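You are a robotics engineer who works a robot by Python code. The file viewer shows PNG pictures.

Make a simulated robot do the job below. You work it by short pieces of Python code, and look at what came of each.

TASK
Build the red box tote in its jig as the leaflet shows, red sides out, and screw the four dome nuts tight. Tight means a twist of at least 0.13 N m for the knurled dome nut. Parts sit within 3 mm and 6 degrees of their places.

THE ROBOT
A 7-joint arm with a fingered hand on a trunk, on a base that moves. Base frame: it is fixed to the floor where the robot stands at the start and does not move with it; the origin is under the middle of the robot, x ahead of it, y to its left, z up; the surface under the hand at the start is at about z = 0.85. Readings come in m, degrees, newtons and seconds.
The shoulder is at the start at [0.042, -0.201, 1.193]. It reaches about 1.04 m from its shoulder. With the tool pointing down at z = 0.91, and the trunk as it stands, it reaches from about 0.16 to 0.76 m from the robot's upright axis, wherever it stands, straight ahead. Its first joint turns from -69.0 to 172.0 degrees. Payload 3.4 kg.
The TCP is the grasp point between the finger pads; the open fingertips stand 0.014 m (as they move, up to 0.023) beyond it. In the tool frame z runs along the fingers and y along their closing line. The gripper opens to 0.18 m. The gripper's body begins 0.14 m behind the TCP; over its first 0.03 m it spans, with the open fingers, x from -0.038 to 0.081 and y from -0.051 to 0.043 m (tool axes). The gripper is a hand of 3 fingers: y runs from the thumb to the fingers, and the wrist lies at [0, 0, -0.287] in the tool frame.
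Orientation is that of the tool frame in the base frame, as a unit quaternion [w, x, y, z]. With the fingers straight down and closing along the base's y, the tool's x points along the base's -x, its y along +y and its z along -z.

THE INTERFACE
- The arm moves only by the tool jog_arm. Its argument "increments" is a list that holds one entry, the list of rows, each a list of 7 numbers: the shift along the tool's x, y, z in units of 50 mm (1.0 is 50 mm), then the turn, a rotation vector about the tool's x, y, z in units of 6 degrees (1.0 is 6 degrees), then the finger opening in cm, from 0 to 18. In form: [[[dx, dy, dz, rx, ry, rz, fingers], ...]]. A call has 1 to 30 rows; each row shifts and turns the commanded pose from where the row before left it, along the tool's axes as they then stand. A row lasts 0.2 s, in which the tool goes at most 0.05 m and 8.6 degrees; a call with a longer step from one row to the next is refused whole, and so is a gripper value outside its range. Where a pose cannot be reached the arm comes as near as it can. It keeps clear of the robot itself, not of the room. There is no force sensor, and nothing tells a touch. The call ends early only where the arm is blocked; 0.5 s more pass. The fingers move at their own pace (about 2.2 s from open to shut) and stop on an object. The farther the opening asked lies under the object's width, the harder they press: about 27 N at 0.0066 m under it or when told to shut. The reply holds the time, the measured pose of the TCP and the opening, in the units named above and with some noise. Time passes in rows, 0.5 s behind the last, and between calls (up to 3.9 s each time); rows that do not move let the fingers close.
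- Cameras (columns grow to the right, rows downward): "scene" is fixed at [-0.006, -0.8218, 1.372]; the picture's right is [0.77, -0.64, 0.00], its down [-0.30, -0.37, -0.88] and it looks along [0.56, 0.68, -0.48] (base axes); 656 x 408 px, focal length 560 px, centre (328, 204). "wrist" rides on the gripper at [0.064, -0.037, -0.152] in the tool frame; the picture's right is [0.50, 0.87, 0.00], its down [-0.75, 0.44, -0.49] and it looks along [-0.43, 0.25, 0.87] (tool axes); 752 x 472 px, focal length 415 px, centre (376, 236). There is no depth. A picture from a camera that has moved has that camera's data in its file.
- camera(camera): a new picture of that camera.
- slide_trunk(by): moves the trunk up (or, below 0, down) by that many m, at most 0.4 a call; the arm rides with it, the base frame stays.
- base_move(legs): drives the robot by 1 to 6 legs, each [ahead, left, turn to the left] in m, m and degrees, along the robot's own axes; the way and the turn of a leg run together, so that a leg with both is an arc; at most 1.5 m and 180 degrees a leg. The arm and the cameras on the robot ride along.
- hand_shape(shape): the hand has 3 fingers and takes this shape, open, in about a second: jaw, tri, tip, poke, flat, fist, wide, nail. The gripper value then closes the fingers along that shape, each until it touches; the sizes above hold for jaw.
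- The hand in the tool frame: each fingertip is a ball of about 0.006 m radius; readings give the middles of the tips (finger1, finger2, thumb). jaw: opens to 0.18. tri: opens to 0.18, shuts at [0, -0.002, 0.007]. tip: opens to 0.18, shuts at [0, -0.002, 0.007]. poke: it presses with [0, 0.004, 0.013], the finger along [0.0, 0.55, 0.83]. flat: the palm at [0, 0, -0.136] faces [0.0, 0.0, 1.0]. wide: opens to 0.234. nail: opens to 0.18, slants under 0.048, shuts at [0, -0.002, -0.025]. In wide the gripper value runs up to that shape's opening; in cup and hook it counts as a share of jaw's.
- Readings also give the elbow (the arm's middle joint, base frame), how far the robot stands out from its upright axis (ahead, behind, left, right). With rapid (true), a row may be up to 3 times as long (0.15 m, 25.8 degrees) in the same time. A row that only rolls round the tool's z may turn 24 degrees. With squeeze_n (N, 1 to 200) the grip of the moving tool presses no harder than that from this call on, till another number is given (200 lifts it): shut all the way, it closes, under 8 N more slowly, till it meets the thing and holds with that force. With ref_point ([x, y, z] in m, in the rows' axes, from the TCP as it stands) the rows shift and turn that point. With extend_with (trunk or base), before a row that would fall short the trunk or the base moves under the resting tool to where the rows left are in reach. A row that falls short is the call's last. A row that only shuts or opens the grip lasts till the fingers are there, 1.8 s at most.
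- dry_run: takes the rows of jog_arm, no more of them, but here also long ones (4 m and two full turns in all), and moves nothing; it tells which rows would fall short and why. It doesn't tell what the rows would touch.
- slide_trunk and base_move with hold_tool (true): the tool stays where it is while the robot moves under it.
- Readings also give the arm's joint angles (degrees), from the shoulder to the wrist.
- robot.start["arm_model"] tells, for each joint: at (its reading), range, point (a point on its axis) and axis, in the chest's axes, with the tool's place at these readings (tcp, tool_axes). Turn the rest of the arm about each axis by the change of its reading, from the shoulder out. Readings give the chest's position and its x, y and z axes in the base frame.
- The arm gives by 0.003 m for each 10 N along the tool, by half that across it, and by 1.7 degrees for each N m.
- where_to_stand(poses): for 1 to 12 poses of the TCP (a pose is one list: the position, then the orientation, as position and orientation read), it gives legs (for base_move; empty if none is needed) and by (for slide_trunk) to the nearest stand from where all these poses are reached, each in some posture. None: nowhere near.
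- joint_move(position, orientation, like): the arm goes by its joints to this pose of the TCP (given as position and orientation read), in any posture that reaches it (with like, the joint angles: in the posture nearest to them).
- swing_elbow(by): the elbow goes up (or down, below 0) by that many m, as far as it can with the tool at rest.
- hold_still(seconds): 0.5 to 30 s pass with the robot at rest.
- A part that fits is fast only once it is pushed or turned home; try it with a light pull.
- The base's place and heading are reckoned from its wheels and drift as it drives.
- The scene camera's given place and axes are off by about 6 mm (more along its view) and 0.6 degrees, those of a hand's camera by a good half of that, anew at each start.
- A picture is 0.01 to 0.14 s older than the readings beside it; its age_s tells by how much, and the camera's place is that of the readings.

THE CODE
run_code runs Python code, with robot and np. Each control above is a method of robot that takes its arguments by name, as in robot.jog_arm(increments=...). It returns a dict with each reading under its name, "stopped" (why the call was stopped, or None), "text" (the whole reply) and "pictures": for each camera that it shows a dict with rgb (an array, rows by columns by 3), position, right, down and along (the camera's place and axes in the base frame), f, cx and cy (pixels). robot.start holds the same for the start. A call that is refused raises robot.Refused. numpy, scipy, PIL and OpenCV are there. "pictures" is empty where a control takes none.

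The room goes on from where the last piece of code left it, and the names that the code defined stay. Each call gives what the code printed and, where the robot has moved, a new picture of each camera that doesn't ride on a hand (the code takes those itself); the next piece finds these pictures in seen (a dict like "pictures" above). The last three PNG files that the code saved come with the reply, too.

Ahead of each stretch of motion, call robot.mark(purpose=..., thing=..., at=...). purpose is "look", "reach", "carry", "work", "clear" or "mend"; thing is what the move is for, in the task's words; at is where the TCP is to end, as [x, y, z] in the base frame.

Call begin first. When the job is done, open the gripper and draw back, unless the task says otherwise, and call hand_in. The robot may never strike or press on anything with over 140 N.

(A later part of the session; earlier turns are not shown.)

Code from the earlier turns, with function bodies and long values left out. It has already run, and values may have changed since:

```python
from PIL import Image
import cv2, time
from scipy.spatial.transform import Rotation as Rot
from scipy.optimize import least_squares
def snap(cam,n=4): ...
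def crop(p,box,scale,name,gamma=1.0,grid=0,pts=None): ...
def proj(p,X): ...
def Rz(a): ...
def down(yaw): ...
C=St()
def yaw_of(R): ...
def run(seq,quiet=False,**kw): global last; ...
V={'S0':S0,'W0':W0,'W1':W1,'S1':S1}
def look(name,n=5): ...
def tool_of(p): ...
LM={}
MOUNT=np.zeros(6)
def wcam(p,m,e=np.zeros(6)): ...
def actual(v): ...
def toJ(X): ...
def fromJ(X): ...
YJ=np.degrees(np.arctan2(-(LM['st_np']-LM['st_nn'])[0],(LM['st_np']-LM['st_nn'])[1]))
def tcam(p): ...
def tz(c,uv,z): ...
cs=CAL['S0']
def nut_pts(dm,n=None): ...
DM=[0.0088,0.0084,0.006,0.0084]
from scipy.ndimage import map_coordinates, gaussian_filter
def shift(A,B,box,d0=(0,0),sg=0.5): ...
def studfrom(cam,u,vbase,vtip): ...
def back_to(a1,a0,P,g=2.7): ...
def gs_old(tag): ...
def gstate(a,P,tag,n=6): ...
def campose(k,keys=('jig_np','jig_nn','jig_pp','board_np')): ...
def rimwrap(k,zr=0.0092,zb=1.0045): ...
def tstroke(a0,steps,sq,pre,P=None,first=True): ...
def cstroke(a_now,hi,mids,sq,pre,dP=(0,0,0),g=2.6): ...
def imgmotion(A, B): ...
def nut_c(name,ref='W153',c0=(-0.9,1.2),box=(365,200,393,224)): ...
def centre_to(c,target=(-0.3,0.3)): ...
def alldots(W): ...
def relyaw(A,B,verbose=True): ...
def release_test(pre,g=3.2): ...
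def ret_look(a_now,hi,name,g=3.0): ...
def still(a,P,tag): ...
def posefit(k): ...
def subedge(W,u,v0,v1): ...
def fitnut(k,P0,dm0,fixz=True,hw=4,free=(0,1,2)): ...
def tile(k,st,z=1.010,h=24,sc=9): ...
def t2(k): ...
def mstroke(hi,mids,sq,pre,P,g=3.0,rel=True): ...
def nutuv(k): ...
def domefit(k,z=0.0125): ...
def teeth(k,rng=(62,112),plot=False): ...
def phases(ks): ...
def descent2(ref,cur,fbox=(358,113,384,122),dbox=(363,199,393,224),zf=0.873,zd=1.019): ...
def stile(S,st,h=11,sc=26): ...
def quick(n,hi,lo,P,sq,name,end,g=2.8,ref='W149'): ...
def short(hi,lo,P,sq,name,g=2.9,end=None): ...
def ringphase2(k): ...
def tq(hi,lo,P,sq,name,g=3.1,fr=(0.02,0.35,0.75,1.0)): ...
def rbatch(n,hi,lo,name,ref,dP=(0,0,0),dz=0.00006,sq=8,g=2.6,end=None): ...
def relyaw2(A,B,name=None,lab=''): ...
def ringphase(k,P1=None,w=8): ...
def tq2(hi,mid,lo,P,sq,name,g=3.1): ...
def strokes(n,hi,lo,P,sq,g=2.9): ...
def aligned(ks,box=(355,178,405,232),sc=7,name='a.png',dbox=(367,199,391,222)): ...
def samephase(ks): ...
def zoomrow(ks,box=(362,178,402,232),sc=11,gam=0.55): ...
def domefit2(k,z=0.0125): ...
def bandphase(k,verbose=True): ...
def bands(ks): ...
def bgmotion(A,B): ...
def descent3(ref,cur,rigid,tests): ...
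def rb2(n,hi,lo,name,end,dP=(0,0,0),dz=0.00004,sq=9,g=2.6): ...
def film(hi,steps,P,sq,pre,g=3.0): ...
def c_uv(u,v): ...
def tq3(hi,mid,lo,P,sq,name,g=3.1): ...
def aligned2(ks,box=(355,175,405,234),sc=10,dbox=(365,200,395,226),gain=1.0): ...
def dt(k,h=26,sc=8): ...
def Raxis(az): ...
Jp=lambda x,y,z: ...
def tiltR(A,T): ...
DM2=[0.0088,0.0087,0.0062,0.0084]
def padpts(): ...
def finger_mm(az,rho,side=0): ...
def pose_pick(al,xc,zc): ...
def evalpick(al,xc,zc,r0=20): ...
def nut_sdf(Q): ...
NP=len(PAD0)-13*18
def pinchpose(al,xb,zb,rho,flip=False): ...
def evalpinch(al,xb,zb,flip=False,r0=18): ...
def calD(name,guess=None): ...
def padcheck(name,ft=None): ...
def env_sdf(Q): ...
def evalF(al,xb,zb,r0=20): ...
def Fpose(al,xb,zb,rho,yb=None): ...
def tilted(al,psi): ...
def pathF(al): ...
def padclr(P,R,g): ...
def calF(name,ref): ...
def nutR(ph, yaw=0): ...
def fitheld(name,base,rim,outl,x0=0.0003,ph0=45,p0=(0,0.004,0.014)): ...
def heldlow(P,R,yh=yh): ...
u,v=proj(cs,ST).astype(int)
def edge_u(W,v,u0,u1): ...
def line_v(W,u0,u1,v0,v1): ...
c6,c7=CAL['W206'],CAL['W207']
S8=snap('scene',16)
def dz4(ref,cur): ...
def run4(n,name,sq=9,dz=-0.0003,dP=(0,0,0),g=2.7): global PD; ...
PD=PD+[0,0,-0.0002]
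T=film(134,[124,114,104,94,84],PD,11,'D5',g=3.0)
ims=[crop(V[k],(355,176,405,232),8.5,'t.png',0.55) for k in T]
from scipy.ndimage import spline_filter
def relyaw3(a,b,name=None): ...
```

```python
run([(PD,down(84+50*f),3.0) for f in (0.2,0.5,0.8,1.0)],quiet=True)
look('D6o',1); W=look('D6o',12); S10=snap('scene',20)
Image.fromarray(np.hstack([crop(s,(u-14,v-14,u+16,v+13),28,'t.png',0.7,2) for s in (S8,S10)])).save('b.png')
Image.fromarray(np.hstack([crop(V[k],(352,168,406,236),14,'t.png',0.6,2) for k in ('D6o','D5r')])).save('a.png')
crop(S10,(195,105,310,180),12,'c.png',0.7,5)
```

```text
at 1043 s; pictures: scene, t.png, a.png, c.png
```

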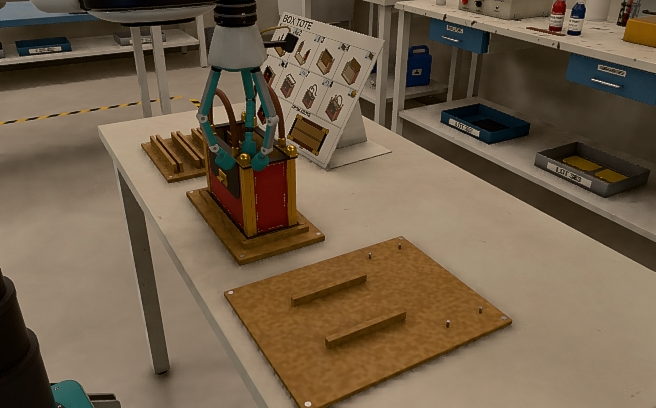

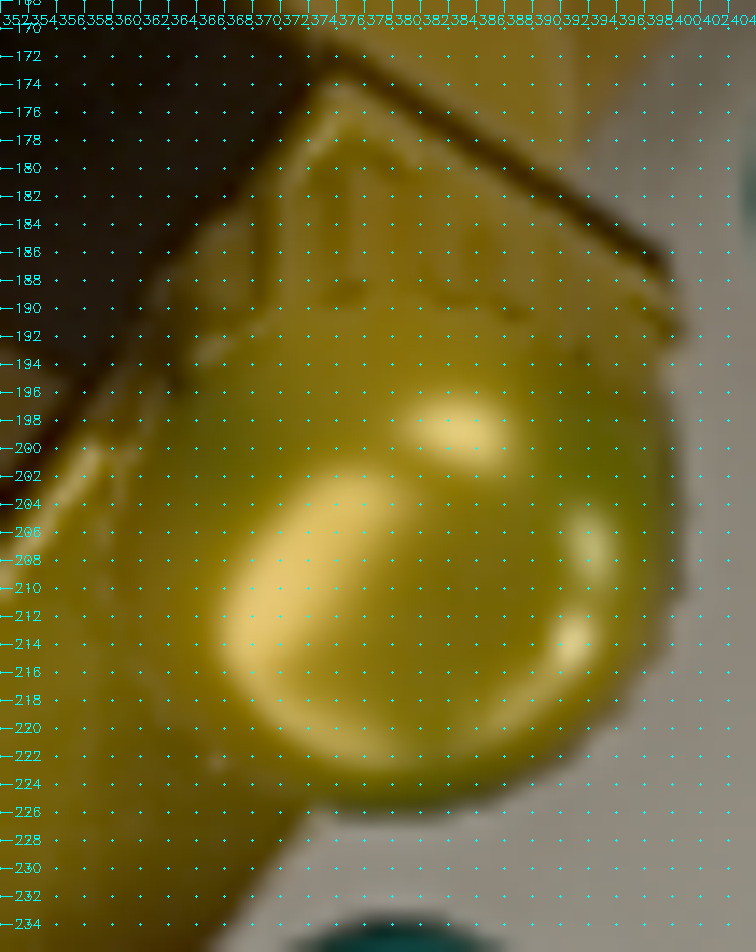

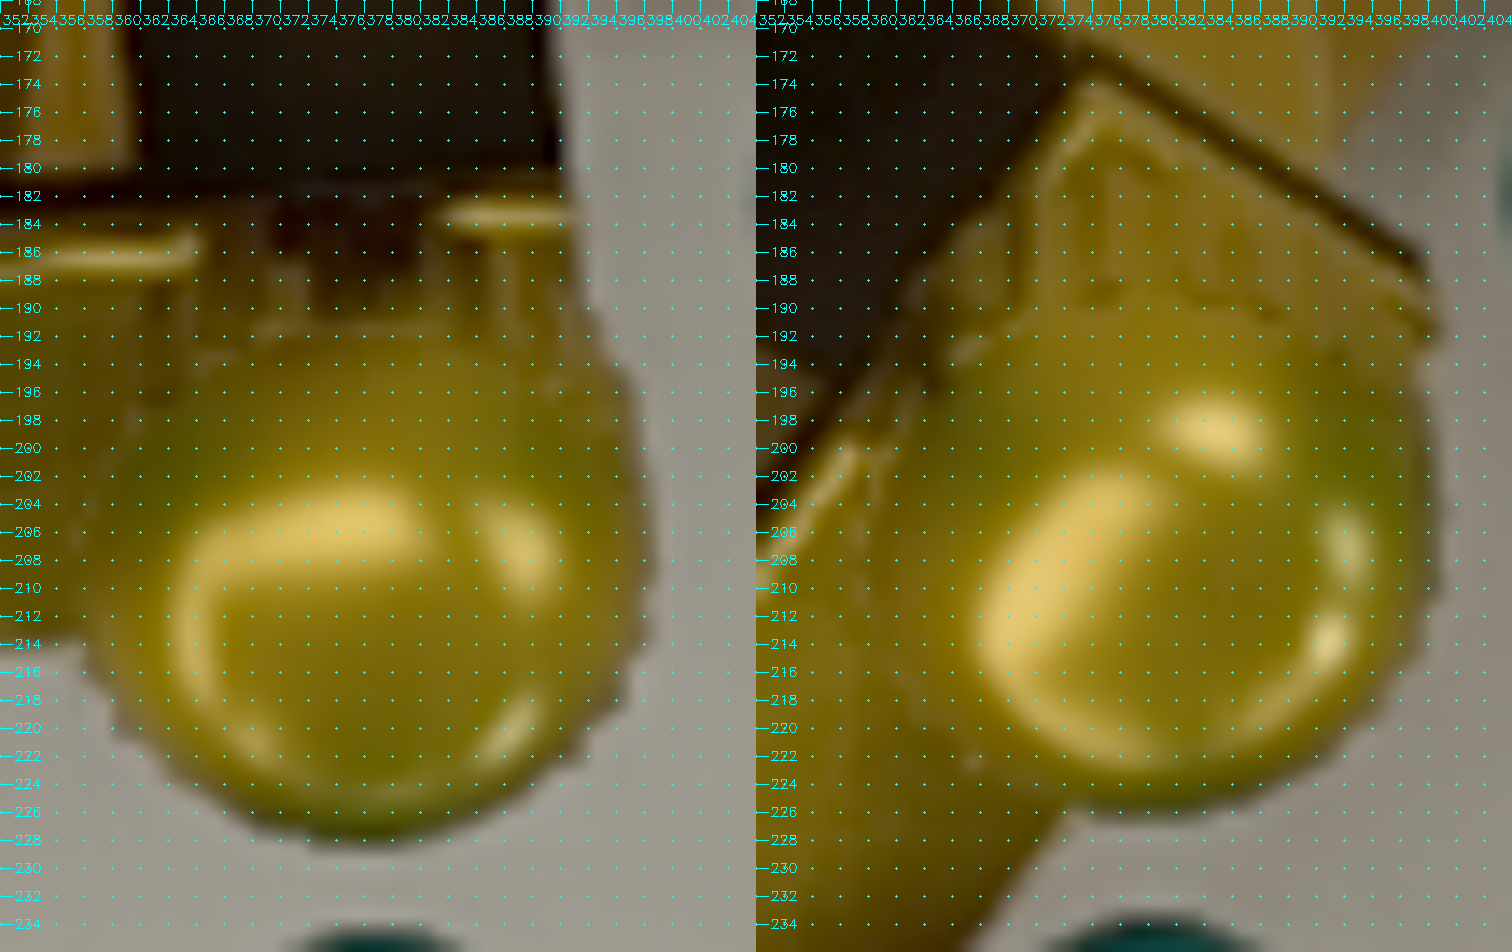

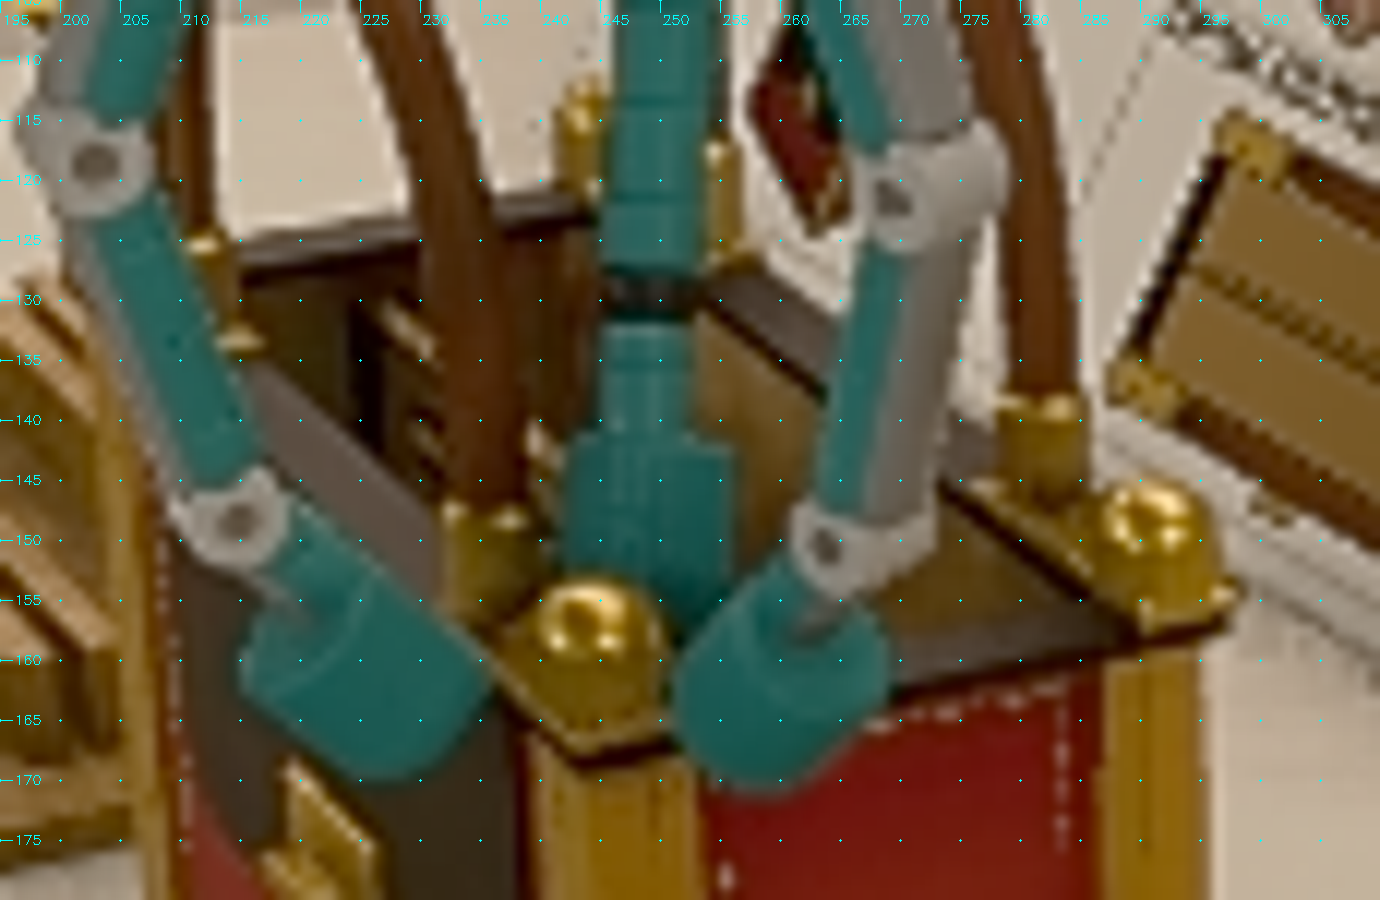

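```python
def gapfit(ms,zc=0.016):
    def f(o):
        r=[]
        for k,corner,uc,vrim,vd in ms:
            tc=tcam(V[k]); R=V[k]['cmd'][1]; Xc=tz(tc,np.array(corner),zc); Pn_=Xc+R.T@o
            U=proj(tc,Pn_+nut_pts(DM)@np.diag([1,-1,-1.])); r+=[(U[:,0].min()+U[:,0].max())/2-uc,0.5*(U[72:144,1].min()-vrim+U[:,1].max()-vd)]
        return np.array(r)
    s=least_squares(f,np.zeros(3),x_scale=0.001,max_nfev=15); print('nut base from tab corner, J',(Rz(-YJ)@s.x*1000).round(2),s.fun.round(2))
gapfit([('D6o',(390.9,183.1),376.5,191.4,228.8),('D5r',(375.3,175.2),378.7,189.6,226.9)])
print('stud from corner in W206',(toJ(tz(c6,np.array([374.1,178.6]),1.0047))-toJ(tz(c6,np.array([385.7,165.3]),1.0047)))*1000)
for st,d in (('st_nn',(-0.001,0.002)),('st_pn',(-0.001,0.002))):
    B=np.r_[LM[st][:2]+d,1.0045]; U=proj(cs,B+nut_pts(DM2)); uc=(U[:,0].min()+U[:,0].max())/2
    J=toJ(B); L=proj(cs,np.array([fromJ([J[0]+t,J[1]-0.0068,1.0005]) for t in (-0.02,0.02)])); vl=np.interp(uc,L[:,0],L[:,1]); print(st,round(uc,1),'top',U[:,1].min().round(1),'line',vl.round(1),'diff',(vl-U[:,1].min()).round(2))
Image.fromarray(np.hstack([crop(S10,b,32,'t.png',0.7,2) for b in ((232,148,258,174),(279,139,305,165))])).save('a.png')
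```

```text
nut base from tab corner, J [-6.44  7.16  4.75] [-0.22  0.51 -0.21 -0.51]
stud from corner in W206 [-6.4734  6.5559  0.    ]
st_nn 244.3 top 154.9 line 168.5 diff 13.54
st_pn 290.9 top 145.2 line 158.2 diff 13.02
at 1043 s; pictures: t.png, a.png
```

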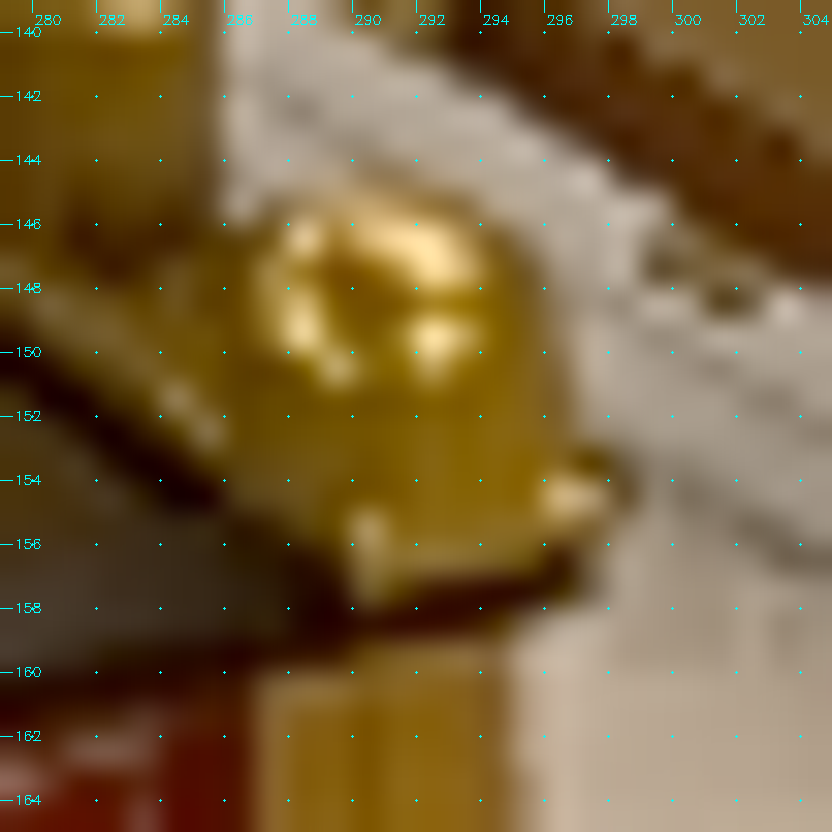

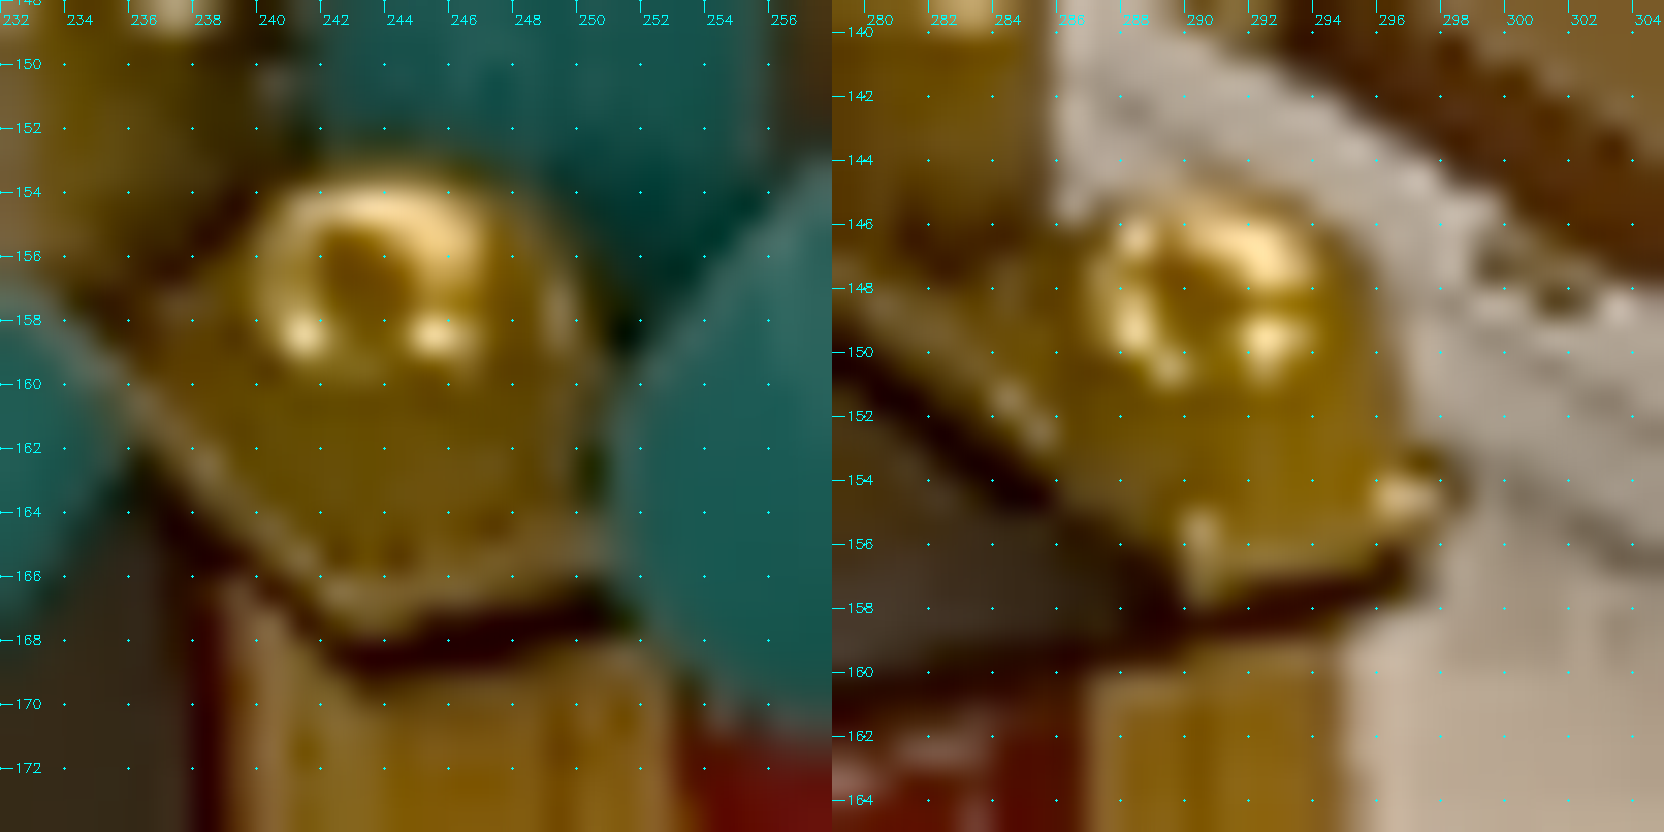

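```python
Image.fromarray(np.hstack([crop(V[k],(310,195,420,320),5,'t.png',0.6,0) for k in ('D54','D55','D2g')])).save('a.png')
for k in ('W210','D0r','D1r','D2r','D3','D4','D5r'): dz4('W210',k)
for k in ('W208','D5o','D6o'):
    d1,q1=shift(V['W208'],V[k],(383,160,393,184),d0=np.array([0,1.5])); d2,q2=shift(V['W208'],V[k],(365,199,395,224),d0=d1+[0,-1]); print(k,d1,q1,d2,q2)
```

```text
W210 tab [-0.  0.] 1.0 dome [-0.  0.] 1.0 descent ~-0.00 mm
D0r tab [-0.89 -4.  ] 0.99 dome [-1.78 -4.07] 0.99 descent ~-0.26 mm
D1r tab [ 0.31 -1.06] 0.99 dome [-0.27 -0.93] 0.99 descent ~-0.22 mm
D2r tab [-1.08 -2.29] 0.99 dome [-1.71 -2.52] 0.99 descent ~0.04 mm
D3 tab [-1.41 -3.19] 1.0 dome [-1.44 -4.18] 1.0 descent ~0.74 mm
D4 tab [-2.18 -1.69] 1.0 dome [-2.56 -3.04] 1.0 descent ~1.22 mm
D5r tab [-1.9 -3.2] 1.0 dome [-2.06 -4.63] 1.0 descent ~1.17 mm
W208 [-0.  0.] 1.0 [0. 0.] 1.0
D5o [1.1673 3.4518] 0.7251736809433583 [0.1645 2.2203] 0.9209661629951932
D6o [-0.5047  1.2056] 0.8020530775544609 [-1.7212  0.5194] 0.9090844666901807
at 1043 s; pictures: t.png, a.png
```

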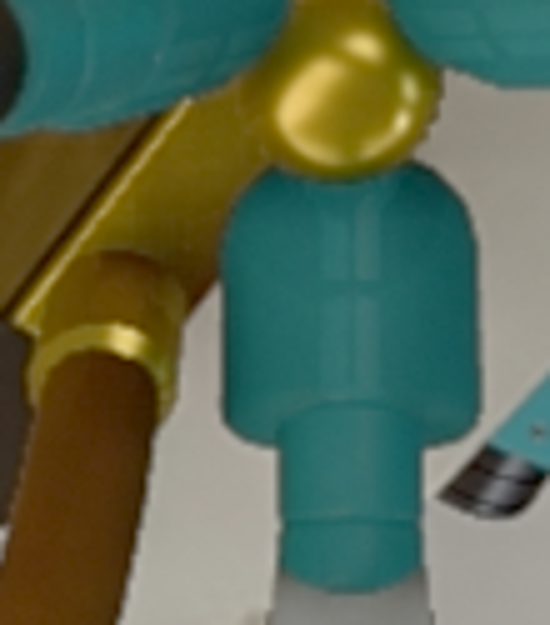

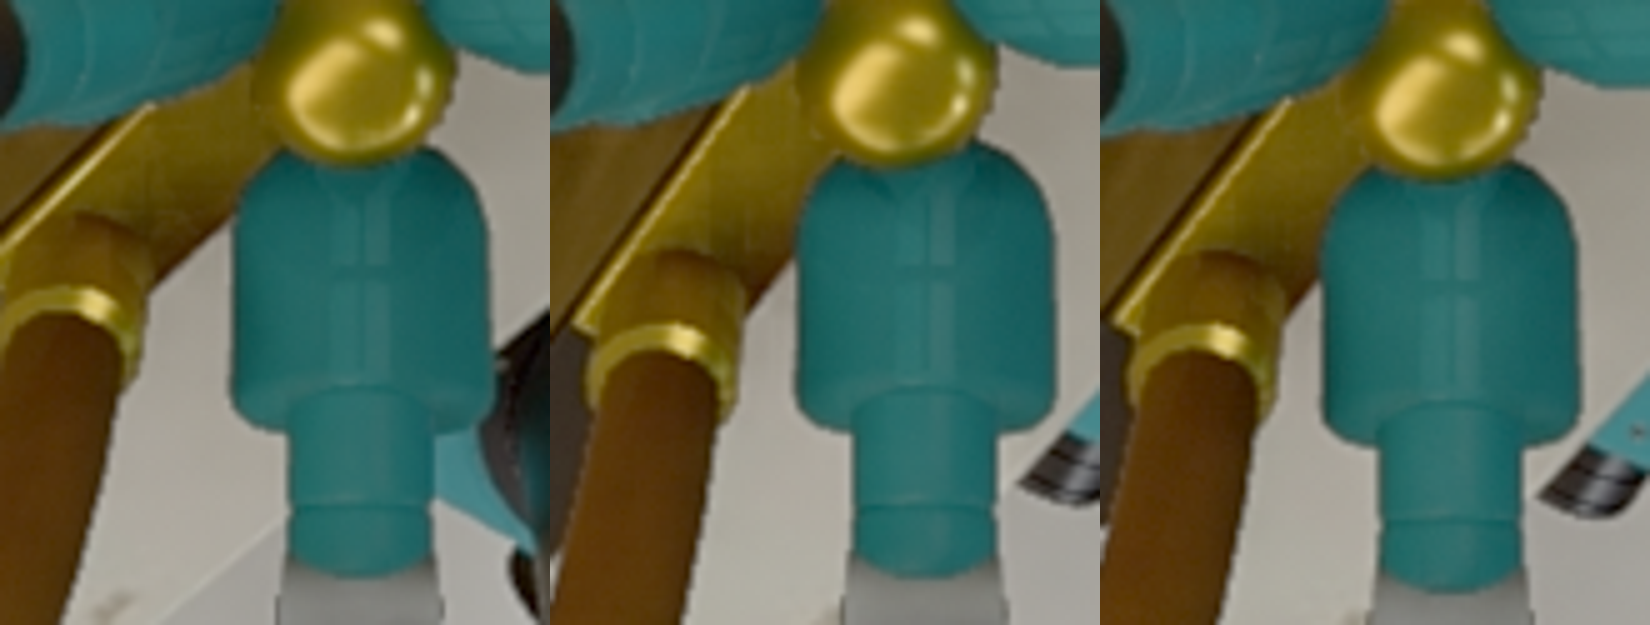

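```python
PD=np.r_[PD[:2],1.0243]
def tq4(hi,lo,P,sq,name,g=3.0,hold=False):
    a0=yaw_of(C.R); a0=hi+((a0-hi+180)%360-180); seq=[]
    if abs(a0-hi)>0.5 or np.linalg.norm(P-C.P)>3e-4:
        m=max(1,int(np.ceil(abs(hi-a0)/14)))
        for k in range(1,m+1):
            f=k/m; f=0.5*f+0.5*(0.5-0.5*np.cos(np.pi*f)); seq.append((C.P+(P-C.P)*f,down(a0+(hi-a0)*f),C.g))
    A=hi-lo; seq.append((P,down(hi),0))
    for f in ((0.08,0.35,0.68,0.92,1.0) if A>36 else (0.1,0.45,0.85,1.0)): seq.append((P,down(hi-A*f),0))
    run(seq,quiet=True,squeeze_n=sq); look(name+'g',1); gstate(lo,P,name+'g',3)
    run([(P,down(lo),g)],quiet=True); look(name+'r',2); look(name+'r',4)
tq4(134,84,PD,11,'D7'); relyaw3('D7g','D7r'); dz4('W210','D7r'); bandphase('D7r')
```

```text
psi 84 lag 0.0 0.05 err [ 0.3  0.1 -2.6] R 12.7 centre [-0.4  0.5] gaps [123. 122. 114.] side [-0.3 -0.4 -0.1] z [7.5 6.4 6.9] j7+psi 133.4
D7g D7r 6044 2650 dP [0.45 0.66 0.14] drot [ 0.031 -0.027  0.03 ] read [1.3 1.9 0.7] [ 0.03  0.06 -0.09] mad 0.41 -> raw -0.02, corrected 0.01 Nm
D7r tab [-1.44 -2.05] 1.0 dome [-1.41 -3.94] 0.99 descent ~1.73 mm
D7r psi 84.0 world 11.1 tool 5.1 amp 0.035 span 110 c [0.98 1.4 ] dr -0.51 n 26
at 1047 s; pictures: scene
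```

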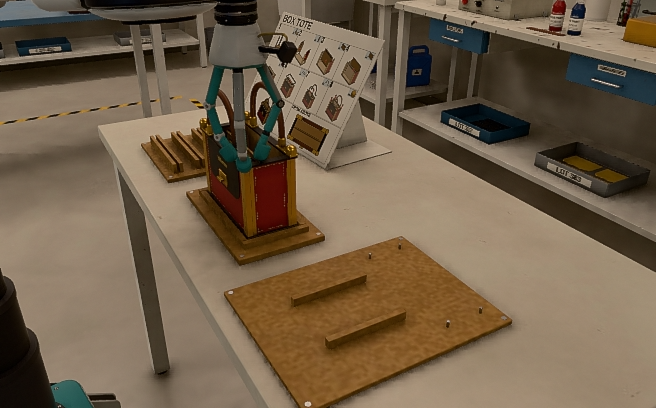

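```python
def corner_sdf(Q,sx,sy):
    """Q in J mm relative to stud, z from tab top; sx,sy = direction from this stud toward the box's middle"""
    q=Q*[sx,sy,1]
    def box(lo,hi):
        d=np.maximum(np.array(lo)-q,q-np.array(hi)); return np.linalg.norm(np.maximum(d,0),axis=1)+np.minimum(d.max(1),0)
    return box((-6.5,-6.5,-2.5),(6.5,45,0)).min(),box((-7,-7,-6),(90,6.8,-2.5)).min()
def rubmap(psi,h,sx=1,sy=1,rho=12.6,off=(0,0)):
    R=down(psi-YJ); out=[]
    for az in (30,150,-90):
        Q=np.array([off[0],off[1],h])+finger_mm(az,rho)[:NP]@R.T; out.append(min(corner_sdf(Q,sx,sy)))
    return np.array(out)
for h in (17,16,15,14,13):
    print(h,[(p,round(rubmap(p,h).min(),1)) for p in (140,134,128,122,116,110,104,98,92,84)])
Pa,Ra=actual('W208'); print(V['W208']['read']['position'],Pa)
for k in ('D55','D7g','D2g','D1g','D0g','W209'): print(k,V[k]['read']['position'][2],round(tool_of(V[k])[0][2],4))
```

```text
17 [(140, np.float64(0.7)), (134, np.float64(1.4)), (128, np.float64(2.7)), (122, np.float64(3.7)), (116, np.float64(3.8)), (110, np.float64(2.9)), (104, np.float64(2.3)), (98, np.float64(2.1)), (92, np.float64(2.0)), (84, np.float64(1.3))]
16 [(140, np.float64(0.3)), (134, np.float64(0.6)), (128, np.float64(1.7)), (122, np.float64(3.1)), (116, np.float64(2.9)), (110, np.float64(1.9)), (104, np.float64(1.3)), (98, np.float64(1.1)), (92, np.float64(1.0)), (84, np.float64(0.3))]
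15 [(140, np.float64(-0.7)), (134, np.float64(0.5)), (128, np.float64(0.8)), (122, np.float64(2.2)), (116, np.float64(1.9)), (110, np.float64(0.9)), (104, np.float64(0.5)), (98, np.float64(0.2)), (92, np.float64(0.0)), (84, np.float64(-0.1))]
14 [(140, np.float64(-1.2)), (134, np.float64(-0.4)), (128, np.float64(0.6)), (122, np.float64(1.3)), (116, np.float64(0.9)), (110, np.float64(0.3)), (104, np.float64(-0.1)), (98, np.float64(-0.8)), (92, np.float64(-1.0)), (84, np.float64(-1.0))]
13 [(140, np.float64(-1.2)), (134, np.float64(-1.1)), (128, np.float64(0.0)), (122, np.float64(0.7)), (116, np.float64(0.3)), (110, np.float64(-0.2)), (104, np.float64(-1.1)), (98, np.float64(-1.7)), (92, np.float64(-1.7)), (84, np.float64(-1.7))]
[0.417, -0.1223, 1.0237] [ 0.4165 -0.1204  1.0228]
D55 1.0199 1.0187
D7g 1.0217 1.021
D2g 1.0211 1.0214
D1g 1.0226 1.0217
D0g 1.0215 1.0208
W209 1.0232 1.0231
at 1047 s; pictures: none, as the robot has not moved
```

```python
PD=np.r_[PD[:2]+[0.0003,0],1.0242]
strokes(7,134,84,PD,9,2.7); tq4(134,84,PD,10,'D8'); relyaw3('D8g','D8r'); dz4('W210','D8r'); bandphase('D8r')
Image.fromarray(np.hstack([crop(V[k],(352,160,406,234),12,'t.png',0.6,5) for k in ('W210','D8r')])).save('a.png')
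```

```text
1055.6 err [ 1.2 -0.2 -3.3] [21.  20.6 20.1]
1064.1 err [ 2.5  2.  -2.8] [19.6 19.9 19.1]
1072.7 err [ 2.4  0.  -2.7] [21.1 19.8 19.9]
1076.6 err [ 1.9  0.  -2.6] [19.6 19.9 18.9]
psi 84 lag 0.32 0.28 err [ 1.  -0.4 -3.2] R 12.1 centre [-0.6  1.2] gaps [128. 121. 111.] side [-0.3 -0.6 -0.3] z [7.4 7.2 6.6] j7+psi 133.2
D8g D8r 6199 2748 dP [0.47 1.08 0.84] drot [-0.013 -0.089 -0.019] read [-0.2 -0.1  1.4] [ 0.04 -0.17  0.16] mad 0.41 -> raw 0.01, corrected 0.05 Nm
D8r tab [-0.32 -2.43] 1.0 dome [-0.46 -5.23] 0.99 descent ~2.61 mm
D8r psi 84.0 world 2.0 tool 11.0 amp 0.061 span 110 c [1.64 1.97] dr -1.03 n 27
at 1082 s; pictures: scene, t.png, a.png
```

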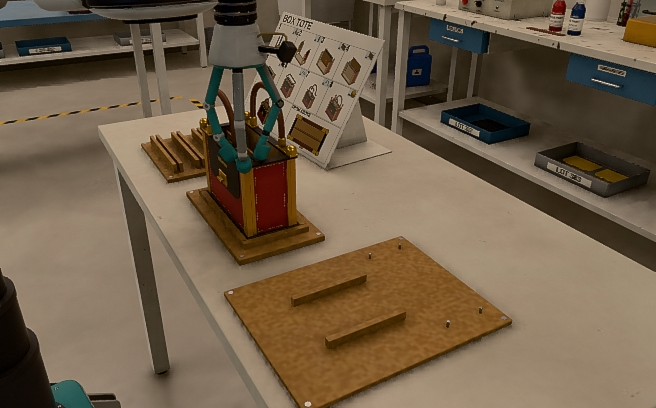

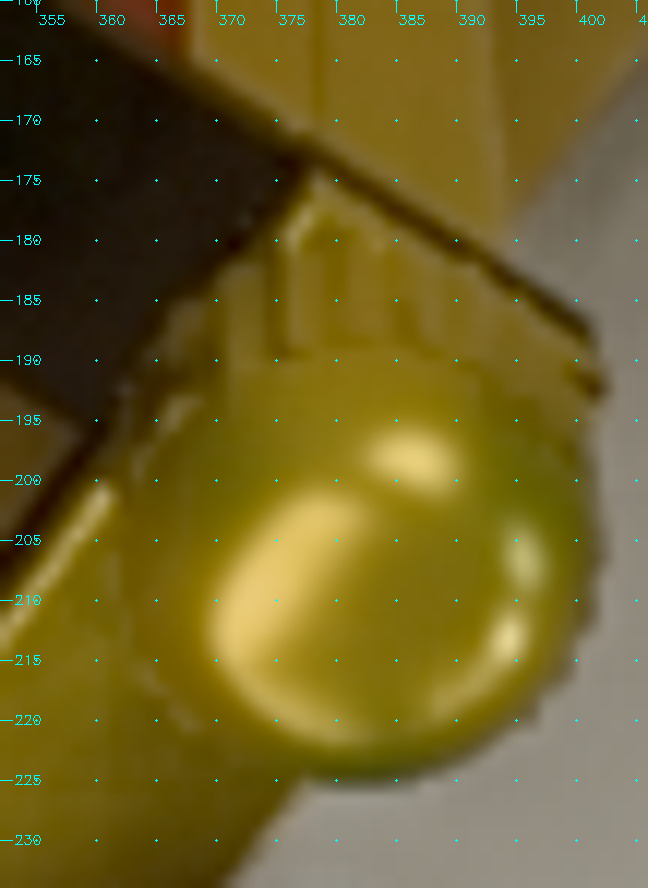

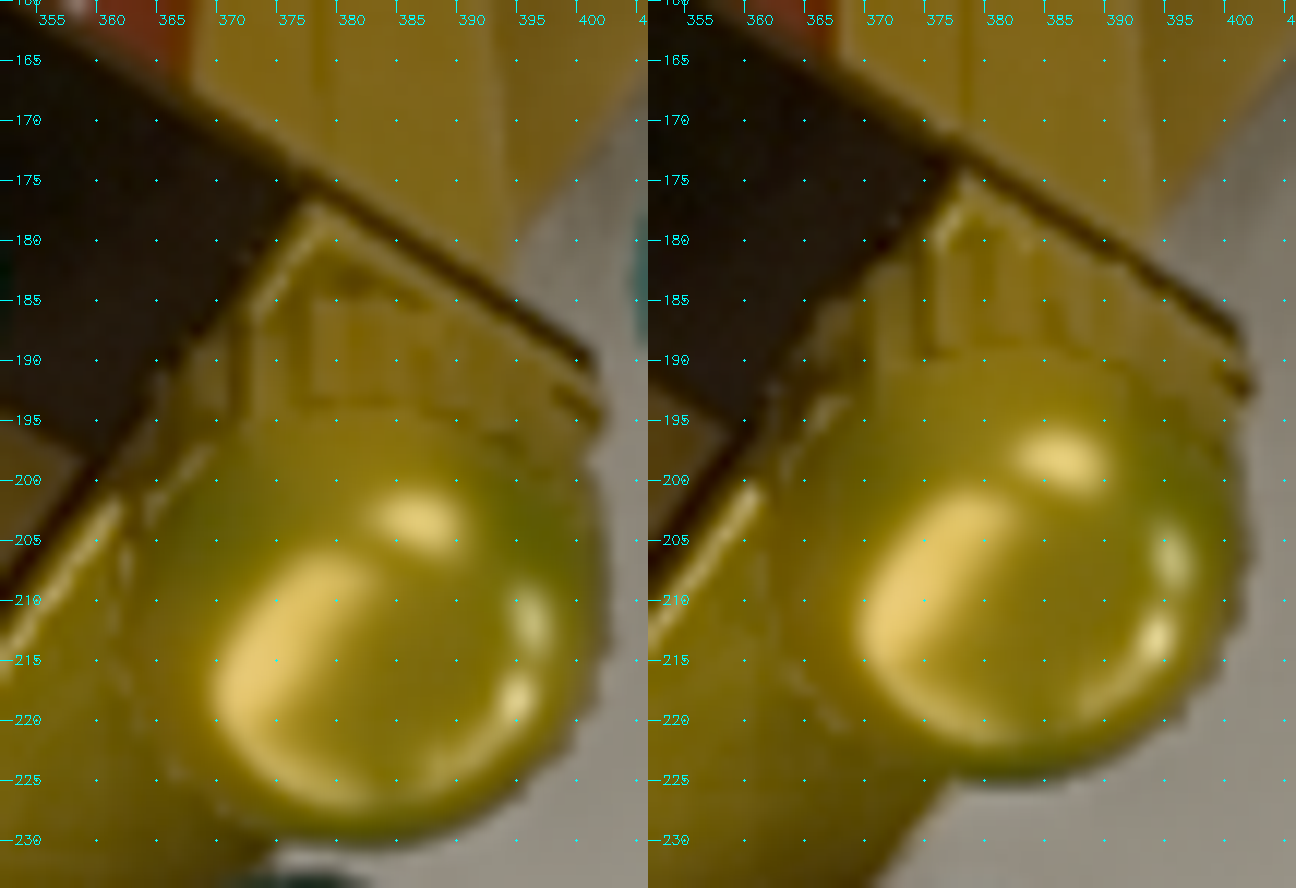

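```python
strokes(4,134,84,PD,9,2.7)
for i in range(6):
    nm='D9%d'%i; tq4(134,84,PD,10,nm,g=2.9); r_,dP_=relyaw3(nm+'g',nm+'r'); dz4('W210',nm+'r'); bandphase(nm+'r')
    if -(r_[2]-0.065*dP_[1])/1.7>0.075: break
Image.fromarray(np.hstack([crop(V[k],(352,160,406,234),12,'t.png',0.6,5) for k in (nm+'g',nm+'r')])).save('a.png')
```

```text
1090.6 err [ 2.9  1.2 -1.9] [19.4 19.1 19.9]
1099.0 err [ 1.5  0.4 -3. ] [19.4 19.1 18.8]
psi 84 lag 0.16 0.23 err [ 1.1 -0.6 -2.5] R 12.6 centre [-0.3  0.7] gaps [129. 122. 109.] side [-1.  -0.4  0.4] z [6.7 6.5 6. ] j7+psi 133.3
D90g D90r 6231 2761 dP [0.89 0.85 1.11] drot [-0.036 -0.134 -0.004] read [0.8 0.4 1.5] [ 0.01 -0.24  0.06] mad 0.45 -> raw 0.00, corrected 0.03 Nm
D90r tab [-1.2  -2.08] 1.0 dome [-1.27 -5.48] 0.99 descent ~3.23 mm
D90r psi 84.0 world 3.7 tool 12.7 amp 0.043 span 110 c [1.52 1.91] dr -1.39 n 25
psi 84 lag 0.32 0.44 err [ 1.4 -0.3 -2.6] R 13.0 centre [-0.7  0.8] gaps [119. 127. 114.] side [ 0.  -1.5 -0.3] z [7.  7.4 6.9] j7+psi 133.1
D91g D91r 6388 2796 dP [0.75 1.08 1.78] drot [ 0.023 -0.042  0.051] read [-0.4  1.2  0.5] [0.   0.05 0.03] mad 0.51 -> raw -0.03, corrected 0.01 Nm
D91r tab [-1.08 -2.99] 1.0 dome [-1.09 -6.39] 0.99 descent ~3.16 mm
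D91r psi 84.0 world 8.5 tool 2.5 amp 0.041 span 110 c [-6.95 -4.36] dr -0.43 n 15
psi 84 lag 0.16 0.12 err [ 2.1 -0.8 -1. ] R 12.3 centre [0.7 0.8] gaps [134. 108. 118.] side [-0.9  0.8 -0.1] z [6.6 8.2 5.5] j7+psi 133.1
D92g D92r 6031 2639 dP [-0.25  0.27  0.23] drot [0.031 0.08  0.064] read [-0.4  0.3 -0.1] [0.01 0.06 0.06] mad 0.42 -> raw -0.04, corrected -0.03 Nm
D92r tab [-2.56 -3.57] 1.0 dome [-2.89 -7.19] 0.99 descent ~3.33 mm
D92r psi 84.0 world 4.4 tool 13.4 amp 0.039 span 110 c [2.05 0.81] dr -1.52 n 30
psi 84 lag -0.0 0.02 err [ 1.7  0.4 -1.9] R 12.8 centre [0.3 0. ] gaps [125. 116. 120.] side [-1.1 -0.1 -0.5] z [6.8 7.5 5.7] j7+psi 133.4
D93g D93r 6221 2690 dP [-0.06  0.75 -0.77] drot [ 0.042 -0.002 -0.006] read [-0.3  2.6 -0.1] [ 0.01  0.02 -0.03] mad 0.49 -> raw 0.00, corrected 0.03 Nm
D93r tab [-1.27 -3.59] 1.0 dome [-1.44 -7.16] 0.99 descent ~3.28 mm
D93r psi 84.0 world 1.4 tool 10.4 amp 0.053 span 110 c [2.29 1.43] dr -1.45 n 29
psi 84 lag 0.32 0.15 err [ 1.7 -1.1 -2.7] R 12.8 centre [-0.3  1.5] gaps [136. 118. 106.] side [-1.4 -0.5 -0.1] z [7.7 6.9 5.6] j7+psi 133.4
D94g D94r 6106 2690 dP [0.23 0.84 0.59] drot [ 0.042 -0.021 -0.114] read [-0.2  1.6  1.6] [-0.03  0.14  0.  ] mad 0.4 -> raw 0.07, corrected 0.10 Nm
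D94r tab [-0.4  -2.09] 1.0 dome [-0.47 -5.56] 0.99 descent ~3.30 mm
D94r psi 84.0 world 13.8 tool 7.8 amp 0.061 span 110 c [1.79 2.18] dr -1.43 n 29
at 1124 s; pictures: scene, t.png, a.png
```

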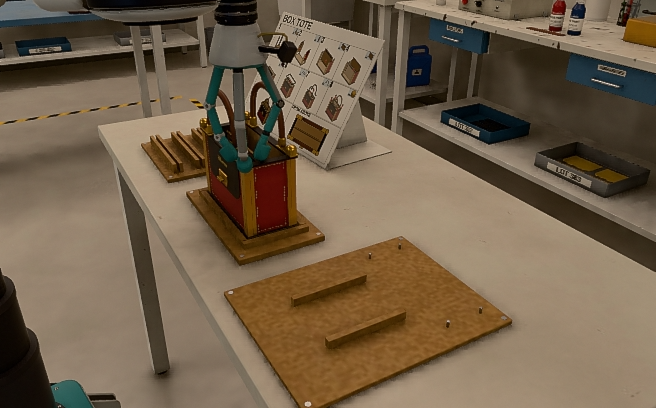

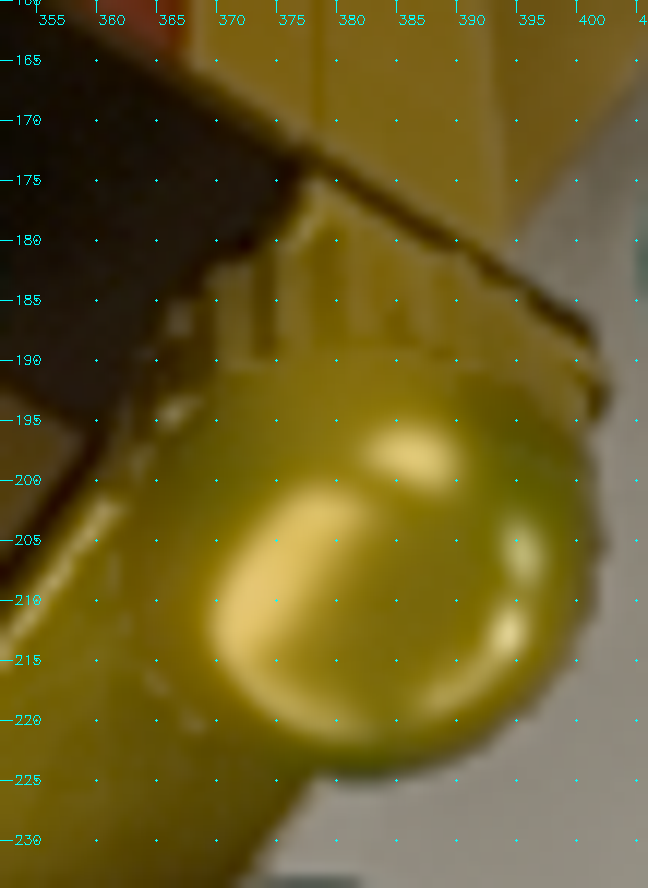

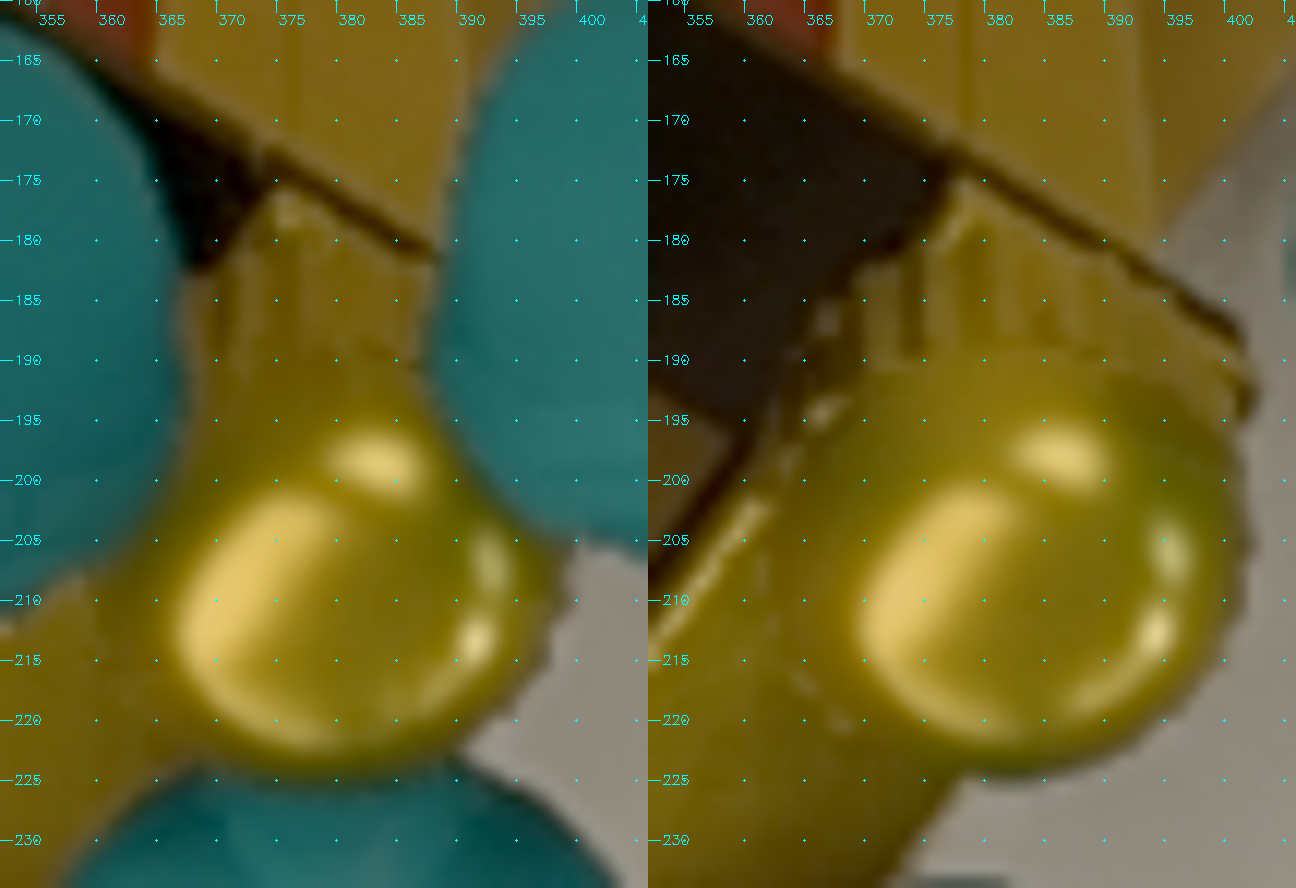

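```python
def handmask(A,B):
    def teal(p): r=p['rgb']; return (r[...,1]>1.2*r[...,0])&(r[...,2]>1.2*r[...,0])
    m=(teal(A)|teal(B)).astype(np.uint8)
    cv2.fillPoly(m,[np.array([(40,472),(85,200),(130,178),(200,185),(300,170),(300,215),(200,260),(195,472)]),np.array([(560,472),(545,240),(470,205),(470,150),(600,178),(660,200),(720,472)]),np.array([(350,260),(410,260),(410,472),(350,472)])],1)
    return m
def relyaw4(a,b,name=None):
    A,B=V[a],V[b]; ga=gaussian_filter(A['rgb'].mean(2),0.8); gb=gaussian_filter(B['rgb'].mean(2),0.8); cam=wcam(A,MOUNT)
    P0,R0=tool_of(A); P1,R1=tool_of(B); e1=np.r_[P1-P0,Rot.from_matrix(R1@R0.T).as_rotvec()]
    m=handmask(A,B)
    corners=np.array([np.r_[LM[k][:2]+0.014*np.sign(LM[k][:2]-np.array([0.4724,-0.0363])),z] for k in ('st_nn','st_np','st_pn','st_pp') for z in (0.865,1.025)]+[np.r_[(LM[a_][:2]*f+LM[b_][:2]*(1-f)),1.10] for a_,b_ in(('st_nn','st_np'),('st_pn','st_pp')) for f in (0.25,0.75)])
    corners=corners[(corners-cam['position'])@cam['along']>0.02]
    cv2.fillConvexPoly(m,cv2.convexHull(np.clip(proj(cam,corners),-3000,3000).astype(np.int32)),1)
    free=~(cv2.dilate(m,np.ones((17,17),np.uint8))>0)
    r=A['rgb']; yel=((r[...,0]>70)&(r[...,1]>0.7*r[...,0])&(r[...,2]<0.25*r[...,0])).astype(np.uint8); near=cv2.dilate(yel,np.ones((25,25),np.uint8))>0
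    gy,gx=np.gradient(ga); g=np.hypot(gx,gy); g[:6]=g[-6:]=0; g[:,:6]=g[:,-6:]=0
    vv,uu=np.nonzero((g>2.5)&free); d=cam['along']+np.outer((uu+.5-cam['cx'])/cam['f'],cam['right'])+np.outer((vv+.5-cam['cy'])/cam['f'],cam['down'])
    def on(z): return cam['position']+d*((z-cam['position'][2])/np.minimum(d[:,2],-0.05))[:,None]
    Xt=on(0.86); Jt=(Xt-fromJ([0,0,0]))@Rz(YJ)*1000; X=Xt.copy()
    tab=(Jt[:,0]>-140)&(Jt[:,0]<200)&(np.abs(Jt[:,1])<470)&(Jt[:,1]<235); tape=(Jt[:,0]<-190)&near[vv,uu]; X[tape]=on(0.0)[tape]
    sel=np.nonzero(tab|tape)[0]
    if len(sel)>7000: sel=np.random.default_rng(0).choice(sel,7000,replace=False)
    X=X[sel]; vs,us=vv[sel],uu[sel]; I0=ga[vs,us]; sp=spline_filter(gb)
    def f(e):
        U=proj(wcam(A,MOUNT,e[:6]),X); return (map_coordinates(sp,[U[:,1]-.5,U[:,0]-.5],order=3,prefilter=False,mode='nearest')*(1+e[6])-I0)/2.0
    s=least_squares(f,np.r_[e1,0],x_scale=0.001,loss='soft_l1',max_nfev=30); r=np.degrees(s.x[3:6]); dP=s.x[:3]*1000
    tw=-(r[2]-0.065*dP[1])/1.7
    print(a,b,len(X),tape[sel].sum(),'dP',dP.round(2),'drot',r.round(3),'mad',np.median(np.abs(s.fun)).round(2),'-> raw %.2f, corrected %.2f Nm'%(-r[2]/1.7,tw))
    if name:
        im=np.clip(A['rgb'],0,255).astype(np.uint8).copy(); im[vs,us]=(0,255,255); Image.fromarray(im).save(name)
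    return tw
for nm in ('D93','D94'): relyaw4(nm+'g',nm+'r')
PD=np.r_[PD[:2]+[-0.0006,0.0004],1.0238]
robot.mark(purpose='work',thing='tighten the fourth dome nut',at=[float(x) for x in PD])
for i in range(2):
    nm='E%d'%i; tq4(132,100,PD,12,nm,g=3.0); relyaw4(nm+'g',nm+'r','b.png'); bandphase(nm+'r')
Image.fromarray(np.hstack([crop(V[k],(352,168,406,234),8,'t.png',0.6,5) for k in ('E0g','E0r','E1g','E1r')])).save('a.png')
```

```text
D93g D93r 6820 2539 dP [ 0.09  0.73 -0.38] drot [ 0.039 -0.008 -0.01 ] mad 0.5 -> raw 0.01, corrected 0.03 Nm
D94g D94r 6528 2543 dP [0.32 0.84 0.75] drot [ 0.037 -0.023 -0.119] mad 0.4 -> raw 0.07, corrected 0.10 Nm
psi 100 lag 0.39 0.41 err [ 1.7 -0.2 -2.4] R 12.5 centre [0.1 1.2] gaps [144. 111. 105.] side [-1.8  1.4  0.6] z [7.1 6.7 5.2] j7+psi 133.5
E0g E0r 6839 1803 dP [-0.4   0.2   0.15] drot [-0.018  0.012 -0.078] mad 0.62 -> raw 0.05, corrected 0.05 Nm
E0r psi 100.0 world 3.0 tool 13.0 amp 0.115 span 110 c [1.45 0.31] dr 0.30 n 27
psi 100 lag 0.14 0.06 err [ 1.2 -0.4 -2.9] R 12.4 centre [0.1 1.4] gaps [125. 127. 108.] side [-1.4 -2.7 -0. ] z [6.7 7.2 6.2] j7+psi 133.6
E1g E1r 6586 1539 dP [-0.25  1.18  0.51] drot [ 0.088  0.03  -0.109] mad 0.66 -> raw 0.06, corrected 0.11 Nm
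E1r psi 100.0 world 8.8 tool 3.8 amp 0.104 span 110 c [2.68 0.33] dr 0.35 n 26
at 1134 s; pictures: scene, b.png, t.png, a.png
```

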